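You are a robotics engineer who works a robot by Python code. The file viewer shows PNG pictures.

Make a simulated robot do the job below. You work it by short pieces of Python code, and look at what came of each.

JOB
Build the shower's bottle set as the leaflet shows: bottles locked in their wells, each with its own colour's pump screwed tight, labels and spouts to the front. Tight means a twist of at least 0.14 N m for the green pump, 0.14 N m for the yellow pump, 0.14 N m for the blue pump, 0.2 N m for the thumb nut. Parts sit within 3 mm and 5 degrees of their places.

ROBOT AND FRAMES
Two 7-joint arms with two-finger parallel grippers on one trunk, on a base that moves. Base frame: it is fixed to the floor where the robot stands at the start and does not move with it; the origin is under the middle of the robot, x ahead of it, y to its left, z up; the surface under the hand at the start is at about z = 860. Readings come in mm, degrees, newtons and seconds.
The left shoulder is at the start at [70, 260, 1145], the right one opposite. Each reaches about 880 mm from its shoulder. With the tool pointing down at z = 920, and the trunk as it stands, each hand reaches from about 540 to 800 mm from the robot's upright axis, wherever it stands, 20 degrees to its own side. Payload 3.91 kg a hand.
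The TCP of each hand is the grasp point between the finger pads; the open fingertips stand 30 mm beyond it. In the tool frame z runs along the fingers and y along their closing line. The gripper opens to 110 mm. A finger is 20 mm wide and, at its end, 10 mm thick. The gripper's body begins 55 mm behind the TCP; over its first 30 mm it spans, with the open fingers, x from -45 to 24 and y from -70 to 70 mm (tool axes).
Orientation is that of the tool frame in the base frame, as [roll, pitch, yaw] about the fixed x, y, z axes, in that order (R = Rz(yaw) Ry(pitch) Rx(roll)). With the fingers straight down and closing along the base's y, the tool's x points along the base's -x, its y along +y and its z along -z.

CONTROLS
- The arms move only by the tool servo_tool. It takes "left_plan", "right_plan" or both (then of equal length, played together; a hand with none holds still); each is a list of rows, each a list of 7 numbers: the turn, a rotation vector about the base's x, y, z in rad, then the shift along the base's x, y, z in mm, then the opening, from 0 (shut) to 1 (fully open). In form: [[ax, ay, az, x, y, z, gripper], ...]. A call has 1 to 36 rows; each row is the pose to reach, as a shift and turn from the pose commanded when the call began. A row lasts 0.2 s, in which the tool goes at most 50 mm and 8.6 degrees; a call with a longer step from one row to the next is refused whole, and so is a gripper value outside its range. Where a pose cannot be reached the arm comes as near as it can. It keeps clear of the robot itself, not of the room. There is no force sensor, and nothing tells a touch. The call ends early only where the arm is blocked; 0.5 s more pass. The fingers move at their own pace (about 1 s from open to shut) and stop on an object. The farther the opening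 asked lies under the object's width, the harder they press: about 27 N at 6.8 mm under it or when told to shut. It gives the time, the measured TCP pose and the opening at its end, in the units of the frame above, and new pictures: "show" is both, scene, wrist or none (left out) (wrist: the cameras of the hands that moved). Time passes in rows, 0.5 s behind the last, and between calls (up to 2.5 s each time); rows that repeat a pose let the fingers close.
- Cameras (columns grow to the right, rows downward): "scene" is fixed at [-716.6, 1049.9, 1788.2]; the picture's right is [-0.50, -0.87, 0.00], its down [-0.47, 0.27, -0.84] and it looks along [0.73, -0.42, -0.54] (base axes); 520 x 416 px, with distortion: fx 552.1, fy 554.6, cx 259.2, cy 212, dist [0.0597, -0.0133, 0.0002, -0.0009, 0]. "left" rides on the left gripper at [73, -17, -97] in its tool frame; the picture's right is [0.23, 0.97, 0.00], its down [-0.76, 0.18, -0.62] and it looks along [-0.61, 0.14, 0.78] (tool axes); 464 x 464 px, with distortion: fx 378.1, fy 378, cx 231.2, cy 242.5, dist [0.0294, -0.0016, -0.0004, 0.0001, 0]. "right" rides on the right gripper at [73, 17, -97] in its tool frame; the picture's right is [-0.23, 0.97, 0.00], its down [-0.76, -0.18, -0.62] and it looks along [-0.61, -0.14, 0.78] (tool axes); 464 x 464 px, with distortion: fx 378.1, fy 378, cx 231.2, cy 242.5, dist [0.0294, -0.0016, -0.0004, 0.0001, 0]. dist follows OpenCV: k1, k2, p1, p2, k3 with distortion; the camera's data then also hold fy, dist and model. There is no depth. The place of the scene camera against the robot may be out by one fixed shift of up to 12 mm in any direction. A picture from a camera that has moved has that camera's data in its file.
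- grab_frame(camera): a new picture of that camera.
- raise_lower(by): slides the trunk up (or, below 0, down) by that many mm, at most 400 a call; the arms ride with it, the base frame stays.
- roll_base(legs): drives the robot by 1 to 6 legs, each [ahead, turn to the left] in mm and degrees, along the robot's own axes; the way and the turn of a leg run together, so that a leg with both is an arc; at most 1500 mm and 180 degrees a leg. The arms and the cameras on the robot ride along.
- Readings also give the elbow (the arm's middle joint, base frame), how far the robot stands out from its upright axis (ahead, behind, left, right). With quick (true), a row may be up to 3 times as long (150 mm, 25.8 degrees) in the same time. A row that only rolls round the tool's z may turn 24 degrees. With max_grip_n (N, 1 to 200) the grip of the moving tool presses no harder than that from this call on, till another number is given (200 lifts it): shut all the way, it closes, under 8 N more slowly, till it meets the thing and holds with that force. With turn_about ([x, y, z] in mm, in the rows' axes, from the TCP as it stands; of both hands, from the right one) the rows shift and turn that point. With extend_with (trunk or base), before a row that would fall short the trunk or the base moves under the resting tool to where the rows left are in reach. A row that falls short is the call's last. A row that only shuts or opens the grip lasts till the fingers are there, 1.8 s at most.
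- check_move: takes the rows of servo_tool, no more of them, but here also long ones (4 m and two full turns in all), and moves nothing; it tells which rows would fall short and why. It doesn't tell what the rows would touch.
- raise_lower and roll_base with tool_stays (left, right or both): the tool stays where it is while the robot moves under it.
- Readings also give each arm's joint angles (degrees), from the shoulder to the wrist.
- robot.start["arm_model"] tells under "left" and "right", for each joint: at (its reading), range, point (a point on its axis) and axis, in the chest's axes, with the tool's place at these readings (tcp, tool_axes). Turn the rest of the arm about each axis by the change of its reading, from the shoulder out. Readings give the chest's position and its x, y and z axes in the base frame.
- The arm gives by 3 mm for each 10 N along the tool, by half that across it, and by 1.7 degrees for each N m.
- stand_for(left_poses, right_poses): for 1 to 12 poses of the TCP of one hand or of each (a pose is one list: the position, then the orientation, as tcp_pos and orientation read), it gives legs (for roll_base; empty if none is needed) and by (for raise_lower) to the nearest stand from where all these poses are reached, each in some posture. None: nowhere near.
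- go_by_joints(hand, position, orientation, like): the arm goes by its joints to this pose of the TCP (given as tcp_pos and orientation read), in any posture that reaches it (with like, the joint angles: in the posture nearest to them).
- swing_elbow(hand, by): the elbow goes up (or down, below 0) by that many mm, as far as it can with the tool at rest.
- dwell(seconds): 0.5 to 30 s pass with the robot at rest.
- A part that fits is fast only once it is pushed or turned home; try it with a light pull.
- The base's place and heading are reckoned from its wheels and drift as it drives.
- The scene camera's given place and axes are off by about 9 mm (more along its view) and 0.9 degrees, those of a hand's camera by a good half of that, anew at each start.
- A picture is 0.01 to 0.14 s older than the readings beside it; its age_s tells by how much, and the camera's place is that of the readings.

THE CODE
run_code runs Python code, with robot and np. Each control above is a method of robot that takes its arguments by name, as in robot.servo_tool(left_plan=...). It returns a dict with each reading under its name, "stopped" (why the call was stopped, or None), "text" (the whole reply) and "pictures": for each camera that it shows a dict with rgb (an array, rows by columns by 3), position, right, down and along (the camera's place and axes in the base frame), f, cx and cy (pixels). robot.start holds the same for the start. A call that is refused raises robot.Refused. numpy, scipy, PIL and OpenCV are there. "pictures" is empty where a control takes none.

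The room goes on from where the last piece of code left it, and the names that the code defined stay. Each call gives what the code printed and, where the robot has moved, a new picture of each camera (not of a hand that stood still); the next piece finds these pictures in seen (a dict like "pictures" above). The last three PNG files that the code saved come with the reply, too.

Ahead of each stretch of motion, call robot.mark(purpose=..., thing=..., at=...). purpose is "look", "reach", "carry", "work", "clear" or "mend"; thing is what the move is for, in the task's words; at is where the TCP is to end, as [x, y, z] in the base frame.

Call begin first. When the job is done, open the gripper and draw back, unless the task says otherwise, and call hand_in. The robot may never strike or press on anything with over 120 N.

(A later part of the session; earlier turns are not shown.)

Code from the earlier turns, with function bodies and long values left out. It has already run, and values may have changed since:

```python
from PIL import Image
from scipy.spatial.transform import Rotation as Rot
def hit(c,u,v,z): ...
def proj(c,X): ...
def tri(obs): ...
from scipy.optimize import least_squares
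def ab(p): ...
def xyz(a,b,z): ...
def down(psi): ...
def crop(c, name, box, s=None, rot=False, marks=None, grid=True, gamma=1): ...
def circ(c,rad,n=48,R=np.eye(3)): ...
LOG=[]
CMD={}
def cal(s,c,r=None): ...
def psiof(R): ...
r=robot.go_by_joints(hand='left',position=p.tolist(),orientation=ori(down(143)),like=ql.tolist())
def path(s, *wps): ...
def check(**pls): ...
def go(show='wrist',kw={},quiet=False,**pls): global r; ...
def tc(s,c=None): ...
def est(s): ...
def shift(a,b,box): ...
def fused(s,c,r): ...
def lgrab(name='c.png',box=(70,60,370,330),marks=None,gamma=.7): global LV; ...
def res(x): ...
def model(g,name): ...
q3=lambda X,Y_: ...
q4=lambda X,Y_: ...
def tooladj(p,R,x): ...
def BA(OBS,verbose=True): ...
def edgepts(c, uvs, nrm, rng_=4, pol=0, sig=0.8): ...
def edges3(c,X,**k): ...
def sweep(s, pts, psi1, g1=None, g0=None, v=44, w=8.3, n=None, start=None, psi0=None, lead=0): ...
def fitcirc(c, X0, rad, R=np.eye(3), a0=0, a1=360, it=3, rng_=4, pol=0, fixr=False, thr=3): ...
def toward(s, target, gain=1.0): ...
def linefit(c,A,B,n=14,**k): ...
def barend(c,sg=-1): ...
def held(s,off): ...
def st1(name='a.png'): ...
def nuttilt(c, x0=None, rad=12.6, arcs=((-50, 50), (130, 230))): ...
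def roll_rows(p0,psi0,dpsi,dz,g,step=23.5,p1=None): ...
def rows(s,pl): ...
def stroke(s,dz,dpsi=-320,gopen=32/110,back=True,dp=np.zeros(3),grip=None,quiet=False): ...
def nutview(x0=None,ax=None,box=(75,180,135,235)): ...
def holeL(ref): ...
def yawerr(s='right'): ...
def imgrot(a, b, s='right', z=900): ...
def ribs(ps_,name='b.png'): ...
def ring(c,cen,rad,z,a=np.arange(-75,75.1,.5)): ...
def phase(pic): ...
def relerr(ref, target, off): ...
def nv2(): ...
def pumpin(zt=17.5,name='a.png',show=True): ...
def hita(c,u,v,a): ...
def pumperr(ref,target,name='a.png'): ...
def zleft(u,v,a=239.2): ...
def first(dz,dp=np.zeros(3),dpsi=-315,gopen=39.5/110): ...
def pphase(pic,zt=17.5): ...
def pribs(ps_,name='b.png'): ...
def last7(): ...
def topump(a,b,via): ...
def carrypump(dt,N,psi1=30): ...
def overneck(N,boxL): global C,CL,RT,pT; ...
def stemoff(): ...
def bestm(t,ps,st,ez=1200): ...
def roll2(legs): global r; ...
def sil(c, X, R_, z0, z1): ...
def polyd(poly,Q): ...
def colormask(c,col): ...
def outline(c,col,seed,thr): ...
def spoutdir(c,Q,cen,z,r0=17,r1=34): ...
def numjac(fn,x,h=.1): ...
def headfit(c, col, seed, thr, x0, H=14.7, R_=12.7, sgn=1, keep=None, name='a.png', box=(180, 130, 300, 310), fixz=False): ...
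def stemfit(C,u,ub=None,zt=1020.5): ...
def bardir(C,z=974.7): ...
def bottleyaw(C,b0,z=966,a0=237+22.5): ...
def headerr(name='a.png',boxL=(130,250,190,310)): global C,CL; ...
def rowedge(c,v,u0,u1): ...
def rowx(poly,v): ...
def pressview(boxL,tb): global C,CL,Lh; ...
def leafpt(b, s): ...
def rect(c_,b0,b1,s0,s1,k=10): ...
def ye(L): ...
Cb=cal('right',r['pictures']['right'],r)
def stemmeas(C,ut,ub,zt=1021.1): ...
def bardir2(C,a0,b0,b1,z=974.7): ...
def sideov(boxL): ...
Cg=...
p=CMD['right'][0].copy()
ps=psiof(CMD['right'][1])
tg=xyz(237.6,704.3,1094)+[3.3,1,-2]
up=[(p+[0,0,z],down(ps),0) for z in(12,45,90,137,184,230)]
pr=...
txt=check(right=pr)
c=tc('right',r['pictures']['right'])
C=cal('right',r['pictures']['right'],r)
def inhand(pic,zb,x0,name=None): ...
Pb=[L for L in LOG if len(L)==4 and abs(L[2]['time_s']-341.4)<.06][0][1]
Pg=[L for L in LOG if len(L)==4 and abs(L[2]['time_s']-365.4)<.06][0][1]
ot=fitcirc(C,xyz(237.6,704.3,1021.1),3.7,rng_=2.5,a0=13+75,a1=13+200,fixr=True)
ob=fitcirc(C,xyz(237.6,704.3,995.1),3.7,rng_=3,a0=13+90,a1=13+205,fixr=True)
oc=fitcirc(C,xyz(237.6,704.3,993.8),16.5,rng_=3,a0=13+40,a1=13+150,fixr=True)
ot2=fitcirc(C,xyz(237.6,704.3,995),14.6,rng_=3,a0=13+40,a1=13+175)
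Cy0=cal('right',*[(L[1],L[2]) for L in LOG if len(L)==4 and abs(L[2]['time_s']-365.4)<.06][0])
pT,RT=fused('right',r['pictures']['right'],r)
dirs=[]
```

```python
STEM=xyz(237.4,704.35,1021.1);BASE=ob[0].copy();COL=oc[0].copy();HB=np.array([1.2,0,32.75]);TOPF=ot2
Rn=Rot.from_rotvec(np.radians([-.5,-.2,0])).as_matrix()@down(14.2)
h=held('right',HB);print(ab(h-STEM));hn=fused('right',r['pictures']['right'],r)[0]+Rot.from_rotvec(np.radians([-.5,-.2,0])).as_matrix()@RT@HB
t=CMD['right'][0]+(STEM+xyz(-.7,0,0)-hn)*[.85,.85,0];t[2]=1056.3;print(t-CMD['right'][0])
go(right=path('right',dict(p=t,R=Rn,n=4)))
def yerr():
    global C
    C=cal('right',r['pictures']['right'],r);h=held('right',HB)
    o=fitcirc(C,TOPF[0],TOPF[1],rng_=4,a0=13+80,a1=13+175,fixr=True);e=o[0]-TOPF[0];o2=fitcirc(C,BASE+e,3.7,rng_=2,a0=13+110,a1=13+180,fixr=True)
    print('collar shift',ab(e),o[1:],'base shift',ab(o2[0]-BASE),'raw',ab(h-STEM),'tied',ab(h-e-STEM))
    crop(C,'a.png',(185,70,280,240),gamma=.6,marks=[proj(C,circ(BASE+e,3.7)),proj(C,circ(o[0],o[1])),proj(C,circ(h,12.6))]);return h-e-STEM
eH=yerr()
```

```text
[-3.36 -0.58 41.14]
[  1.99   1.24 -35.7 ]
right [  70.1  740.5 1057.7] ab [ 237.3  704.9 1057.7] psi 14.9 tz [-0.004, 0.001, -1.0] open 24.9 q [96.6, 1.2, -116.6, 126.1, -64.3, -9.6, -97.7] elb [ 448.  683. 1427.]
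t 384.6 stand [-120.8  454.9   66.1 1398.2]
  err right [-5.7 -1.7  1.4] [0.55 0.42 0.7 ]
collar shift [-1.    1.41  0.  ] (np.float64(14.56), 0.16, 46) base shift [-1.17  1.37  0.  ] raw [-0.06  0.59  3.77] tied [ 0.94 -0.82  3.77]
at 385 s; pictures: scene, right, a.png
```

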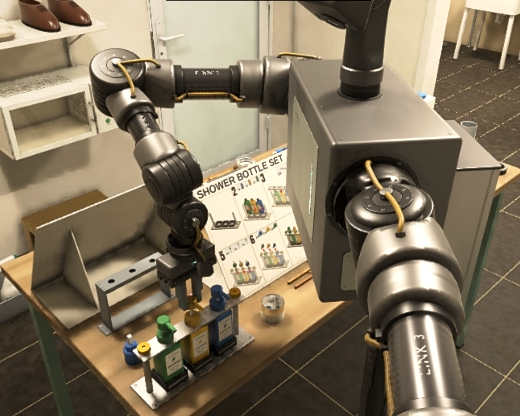

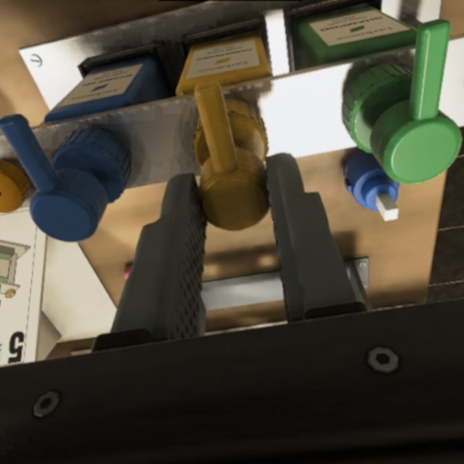

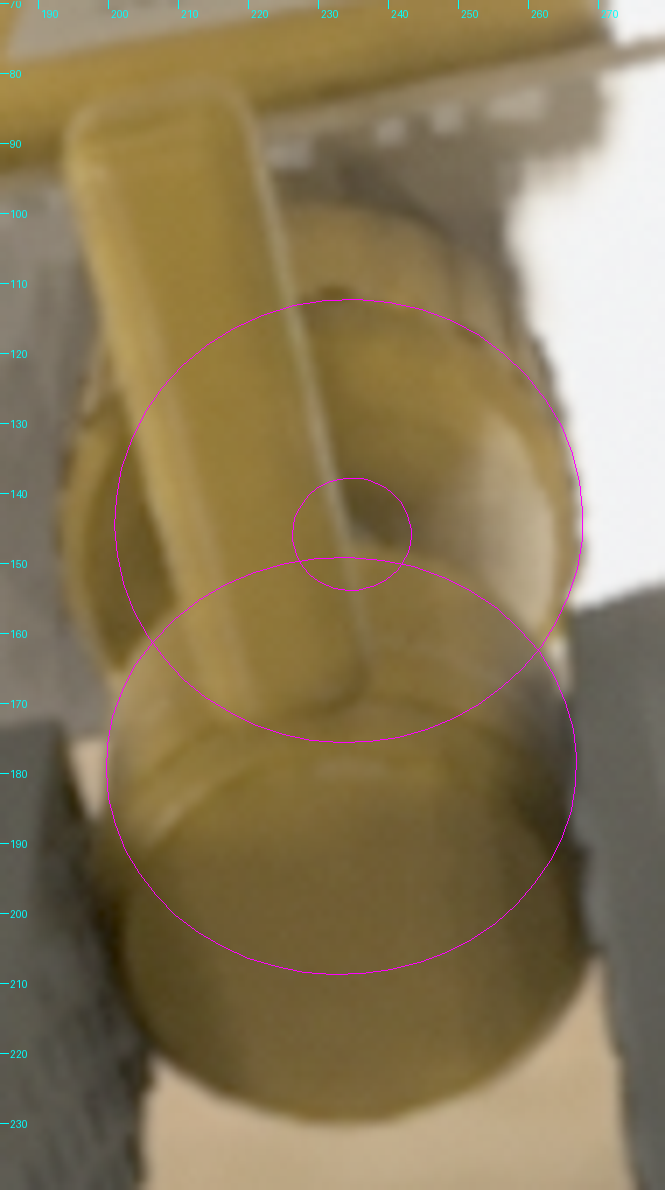

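```python
p=CMD['right'][0].copy();d_=xyz(-.15,-.9,0);Ph=r['pictures']['right'];z0=held('right',HB)[2]
go(right=path('right',dict(p=p+d_+[0,0,-1],n=1),dict(p=p+d_+[0,0,-8.5],n=3)))
P_=r['pictures']['right'];s1=shift(Ph,P_,(190,78,225,110));s3=shift(Ph,P_,(205,205,265,236));z1=held('right',HB)[2];print(s1,s3,z0,z1)
crop(P_,'b.png',(185,70,280,240),gamma=.6)
if abs(s3[1])<.8 and abs(s3[0])<1 and z0-z1>5:
    robot.mark(purpose='work',thing='press the yellow spout head home',at=list(xyz(237.4,704.4,1044)))
    p=CMD['right'][0].copy();go(right=path('right',dict(p=np.r_[p[:2],1035.3],n=5)))
    P_=r['pictures']['right'];print(shift(Ph,P_,(190,78,225,110)),shift(Ph,P_,(205,205,265,236)),held('right',HB)[2]);crop(P_,'a.png',(185,70,280,240),gamma=.6)
```

```text
right [  71.6  740.9 1051.8] ab [ 238.9  705.  1051.8] psi 14.9 tz [-0.003, 0.003, -1.0] open 24.9 q [95.8, 1.1, -117.1, 125.6, -64.3, -10.5, -98.1] elb [ 447.  680. 1421.]
t 385.7 stand [-120.   454.5   66.1 1397.1]
  err right [-4.2 -0.4  4. ] [0.67 0.35 0.7 ]
(0.25, 1.5, 0.89) (0.0, 0.0, 1.0) 1024.8671593630988 1018.4240261119794
right [  71.7  740.8 1044.2] ab [ 239.   704.9 1044.2] psi 14.9 tz [-0.003, 0.003, -1.0] open 25.0 q [94.7, 1.0, -117.7, 124.7, -64.1, -11.5, -98.9] elb [ 449.  684. 1416.]
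t 387.0 stand [-120.7  453.4   66.1 1398.2]
  err right [-4.1 -0.5  8.9] [0.67 0.35 0.7 ]
(1.25, 9.25, 0.84) (-0.5, 4.5, 0.99) 1010.8963634805868
at 387 s; pictures: scene, right, b.png, a.png
```

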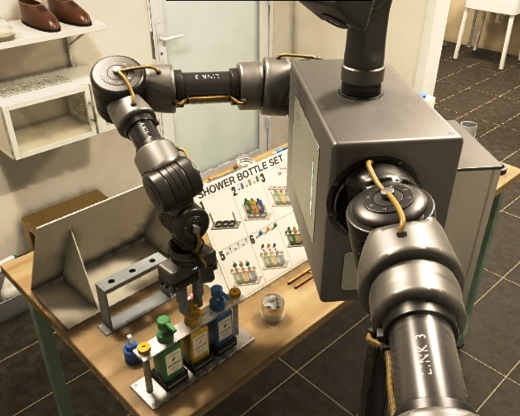

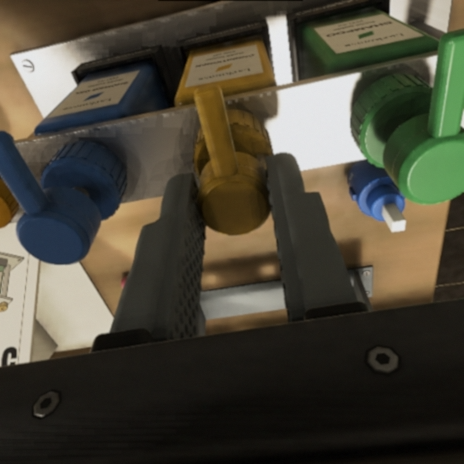

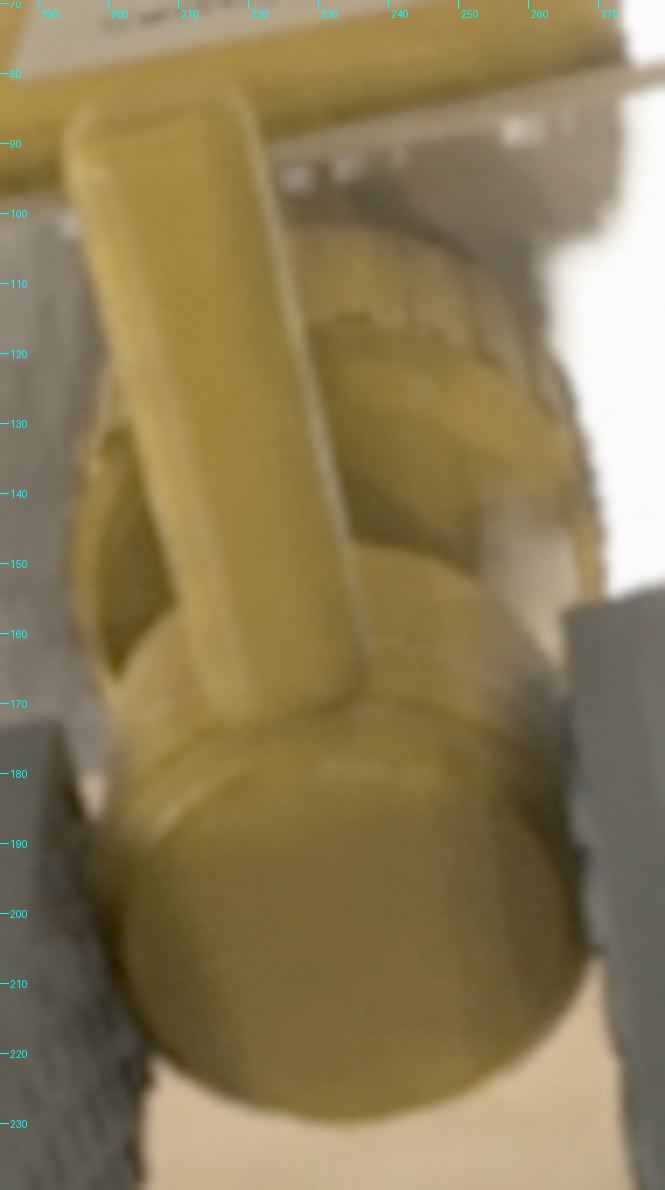

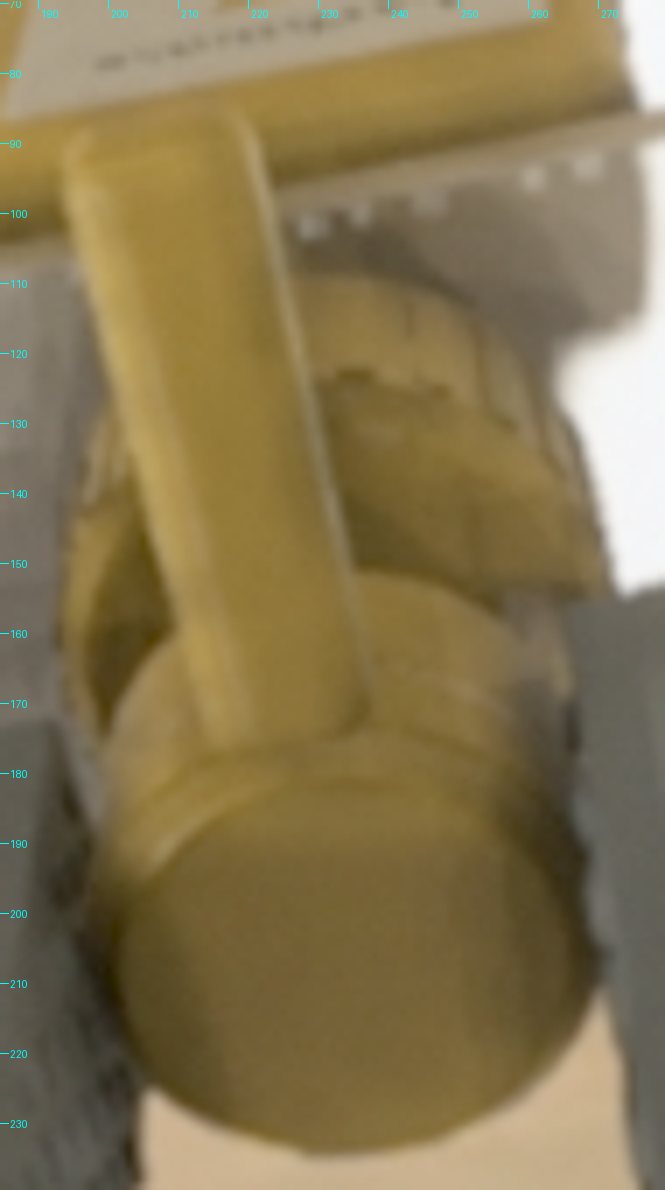

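```python
p=CMD['right'][0].copy();Rn=CMD['right'][1];g=38/110
p1=np.r_[p[:2],1040]
pr0=[(p1,Rn,0),(p1,Rn,g),(np.r_[p[:2],1053],Rn,g),(np.r_[p[:2],1078],Rn,g),(np.r_[p[:2],1108]+xyz(6,2,0),Rn,60/110),(np.r_[p[:2],1135]+xyz(20,6,0),Rn,85/110),(np.r_[p[:2],1152]+xyz(36,10,0),Rn,1),(np.r_[p[:2],1156]+xyz(42,12,0),Rn,1)]
txt=check(right=pr0);print(txt);assert txt.startswith('every')
robot.mark(purpose='clear',thing='finished bottle set',at=list(pr0[-1][0]))
go(right=pr0);C=cal('right',r['pictures']['right'],r)
crop(C,'a.png',(0,0,464,200),s=3,gamma=.7);lgrab('c.png',box=(0,150,200,330))
Sx=robot.grab_frame(camera='scene')['pictures']['scene'];crop(Sx,'b.png',(110,265,300,416),gamma=.85)
```

```text
every row is in reach
right [ 109.7  761.  1156.5] ab [ 280.6  715.8 1156.5] psi 15.0 tz [-0.003, -0.003, -1.0] open 110.1 q [109.5, 10.1, -109.4, 129.3, -65.6, 5.3, -101.8] elb [ 482.  631. 1514.]
t 389.3 stand [-121.1  453.5   66.1 1399.5]
  err right [-4.3 -1.6  0.5] [0.35 0.37 0.8 ]
at 389 s; pictures: scene, right, a.png, c.png, b.png
```

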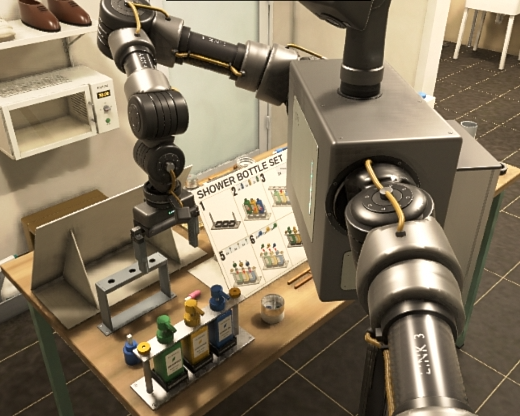

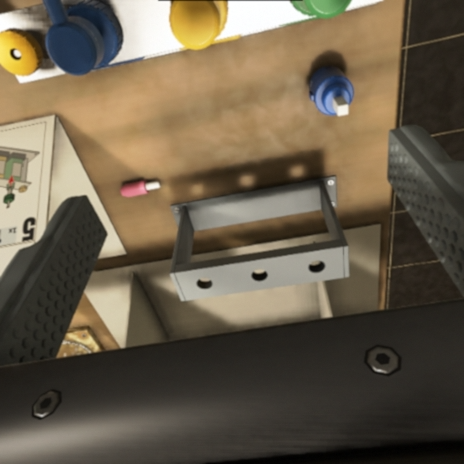

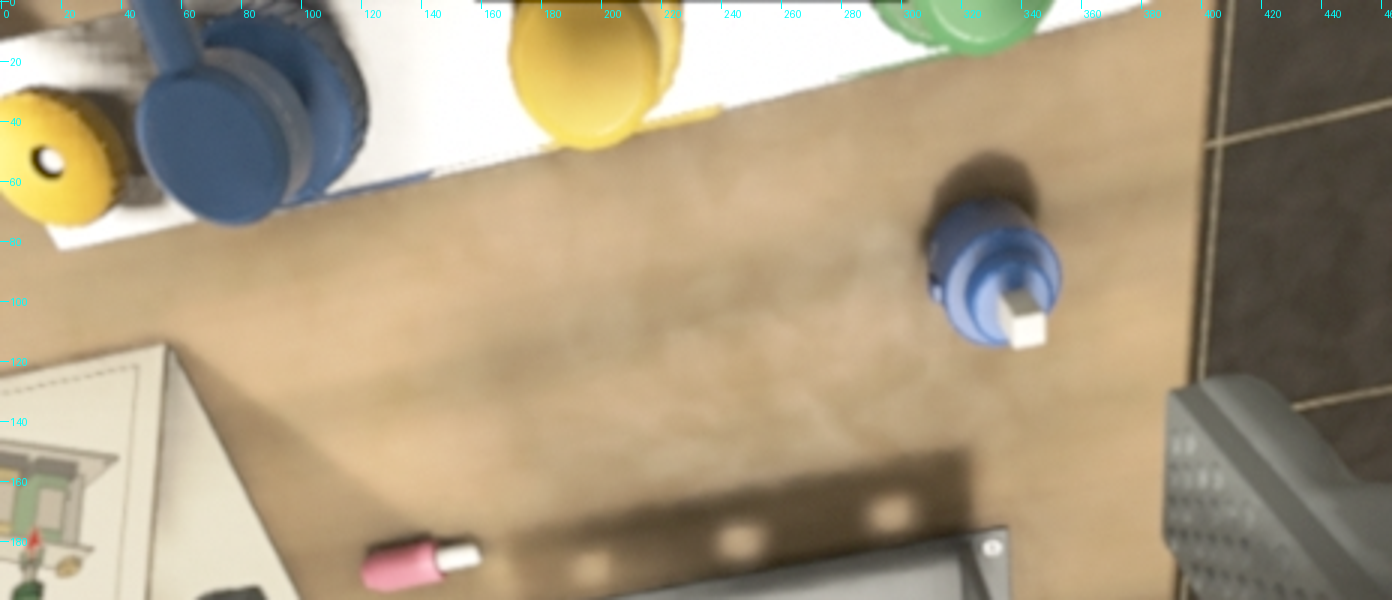

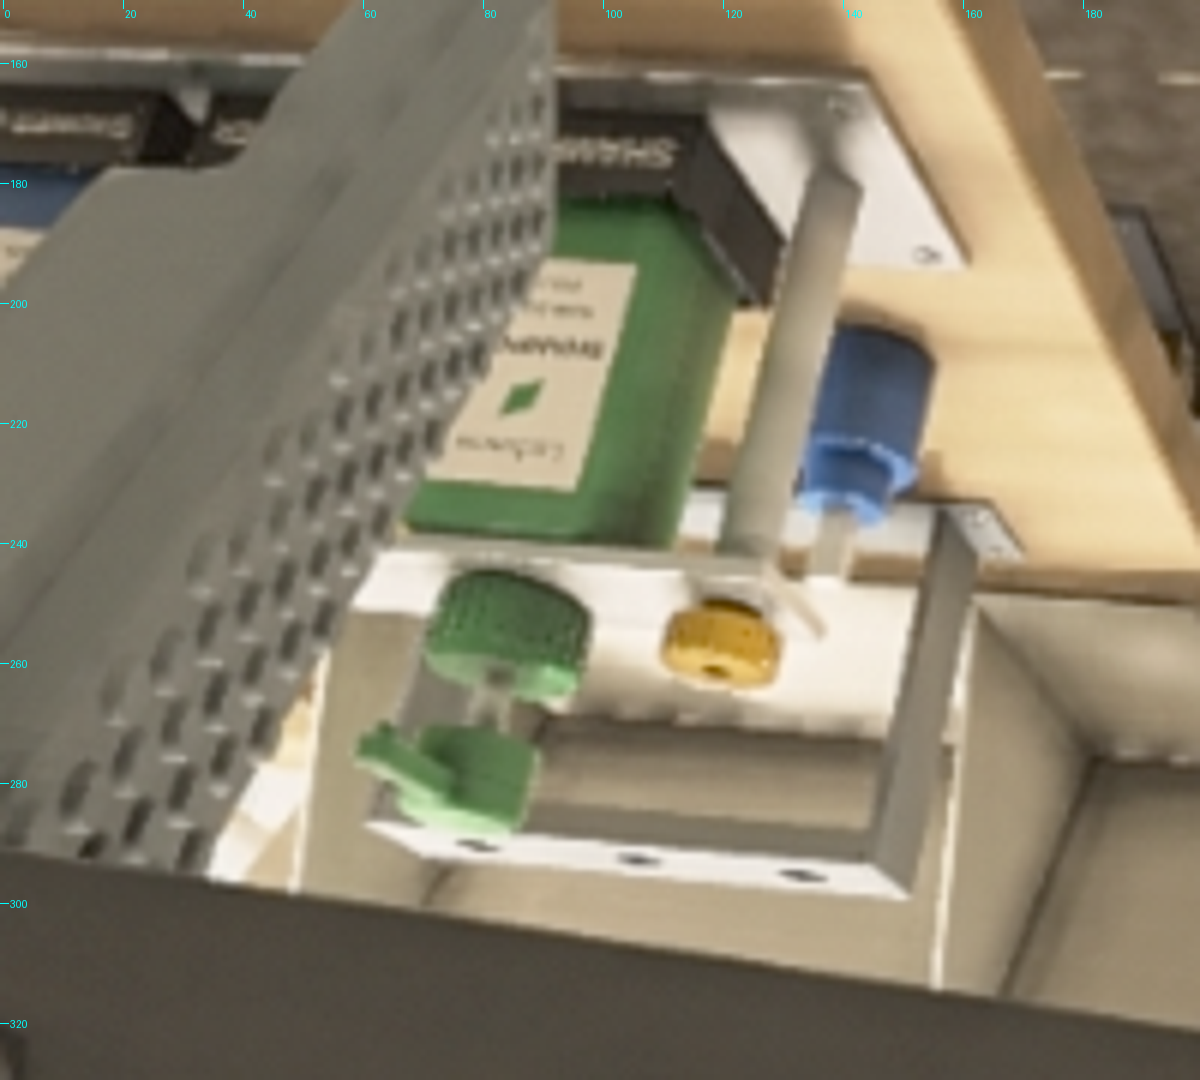

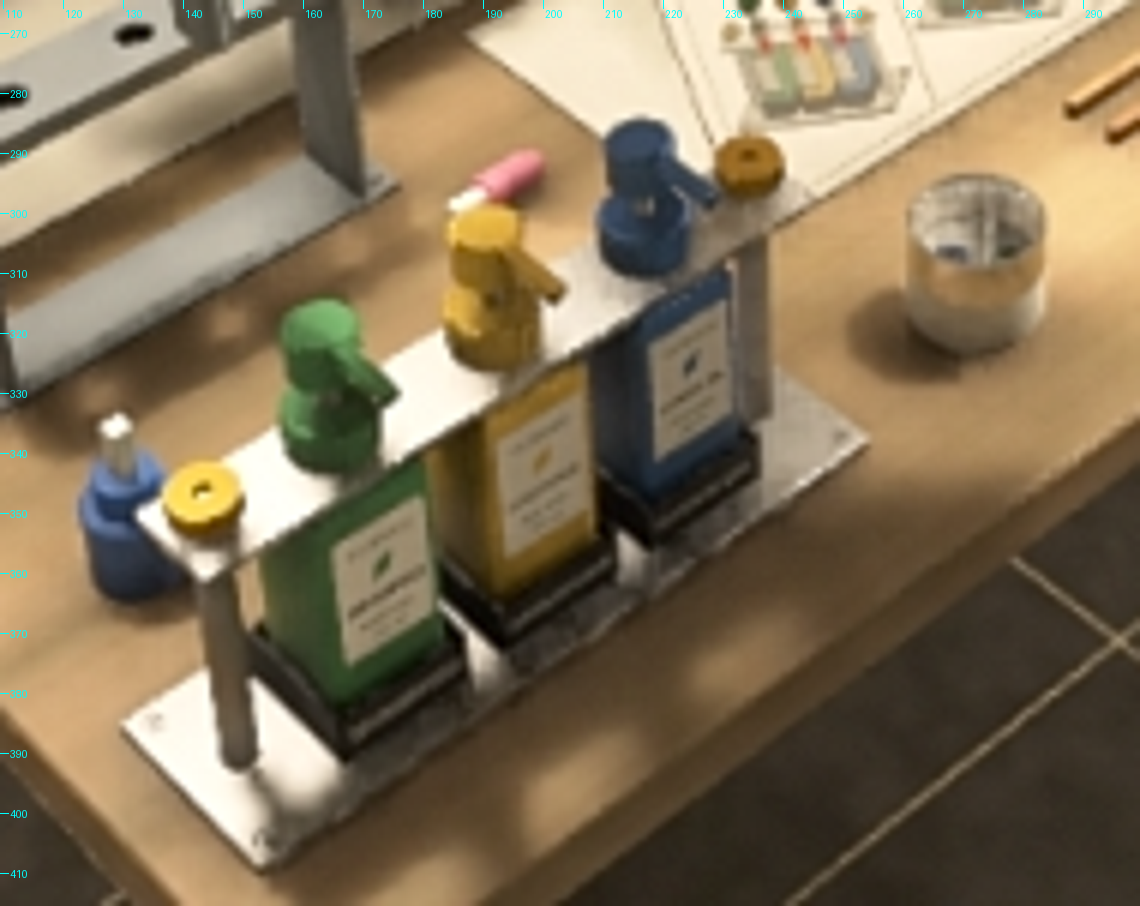

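```python
Lz=[L for L in LOG if len(L)==4 and abs(L[2]['time_s']-387.0)<.06][0];Cz=cal('right',Lz[1],Lz[2])
def spout_edges(Cz,a0,b0,z=1023):
    out=[]
    for y in(4.1,-4.1):
        Pn=np.array([xyz(a0-x,b0+y,z) for x in np.linspace(18,35,30)]);uv=proj(Cz,Pn);k=(uv>3).all(1)&(uv<460).all(1)
        e,s_=edges3(Cz,Pn[k],rng_=5);W=np.array([ab(hit(Cz,*q,z)) for q in e[s_>2]]);pf=np.polyfit(W[:,0],W[:,1],1);out.append((round(np.degrees(np.arctan(pf[0])),1),round(np.polyval(pf,a0-28)-b0,1)))
    return out
print('yellow spout edges (deg from front, offset)',spout_edges(Cz,237.8,704.6),'bar',bardir2(Cz,237.5,725,790))
# heights of head tops from two sides
print('blue top',ab(tri([(Cb,231.5,167),(C,71,47)])[0]).round(1))
for nm,u in(('blue',(71,47)),('yellow',(194.5,24))): 
    o=fitcirc(C,hit(C,*u,1026),12.6,rng_=4,a0=13-70,a1=13+70);print(nm,ab(o[0]).round(1),o[1:])
S_=robot.start['pictures']['scene'];a=Image.fromarray(np.asarray(S_['rgb']).astype(np.uint8));b=Image.fromarray(np.asarray(Sx['rgb']).astype(np.uint8))
out=Image.new('RGB',(1560,624));out.paste(a.resize((780,624)),(0,0));out.paste(b.resize((780,624)),(780,0));out.save('a.png')
# bottle faces against the bar
for nm,cc,b0 in(('blue',Cb,636.5),('green',Cg,772),('yellow',Cg,704.3)):
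    print(nm,[bottleyaw(cc,b0,z=z,a0=237.3+23) for z in(962,)])
```

```text
yellow spout edges (deg from front, offset) [(np.float64(0.6), np.float64(3.8)), (np.float64(0.4), np.float64(-4.7))] bar [(np.float64(219.3), np.float64(0.41), 0.11), (np.float64(258.6), np.float64(-0.54), 0.04)]
blue top [ 237.4  637.5 1027.9]
blue [ 238.5  636.7 1026. ] (np.float64(12.79), 0.05, 60)
yellow [ 238.8  704.  1026. ] (np.float64(12.66), 0.06, 50)
blue [(np.float64(257.1), np.float64(-0.27), 0.07)]
green [(np.float64(256.9), np.float64(0.04), 0.13)]
yellow [(np.float64(257.3), np.float64(-0.11), 0.04)]
at 389 s; pictures: a.png
```

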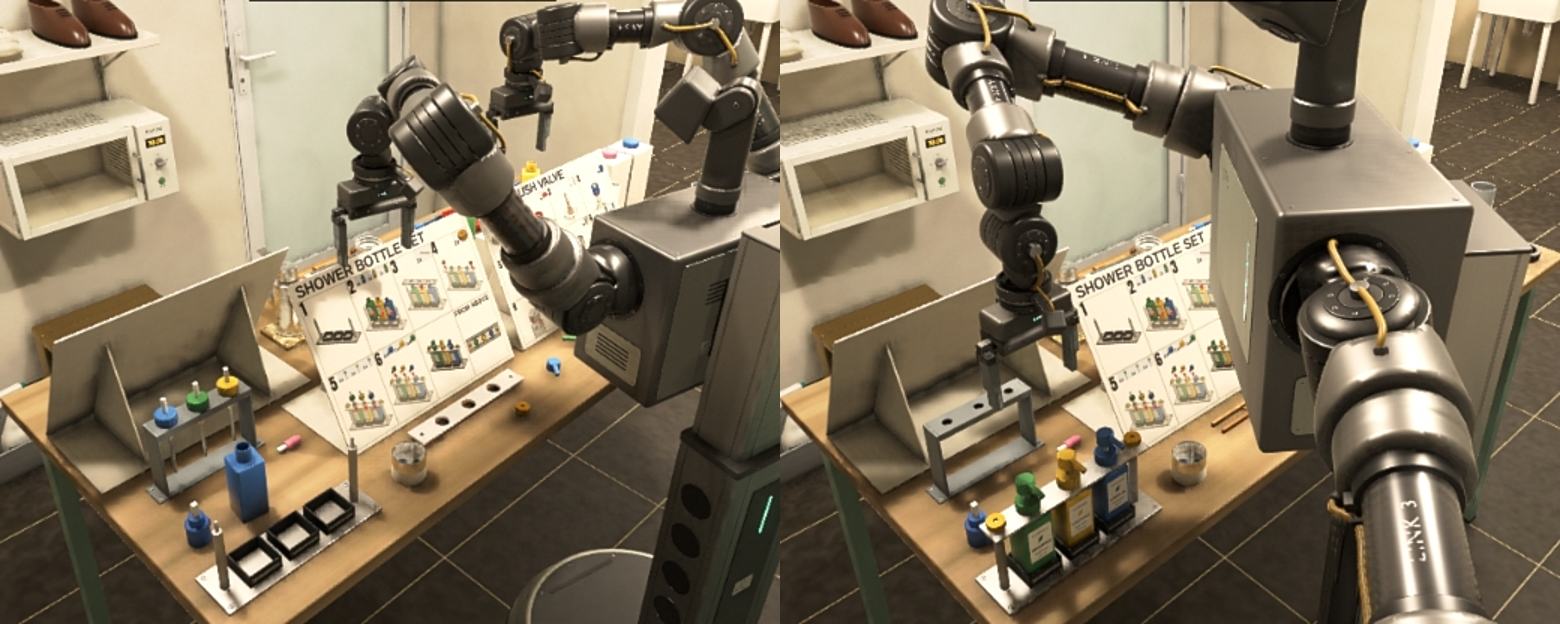

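Request:
hand_in()

```text
Handed in.
```

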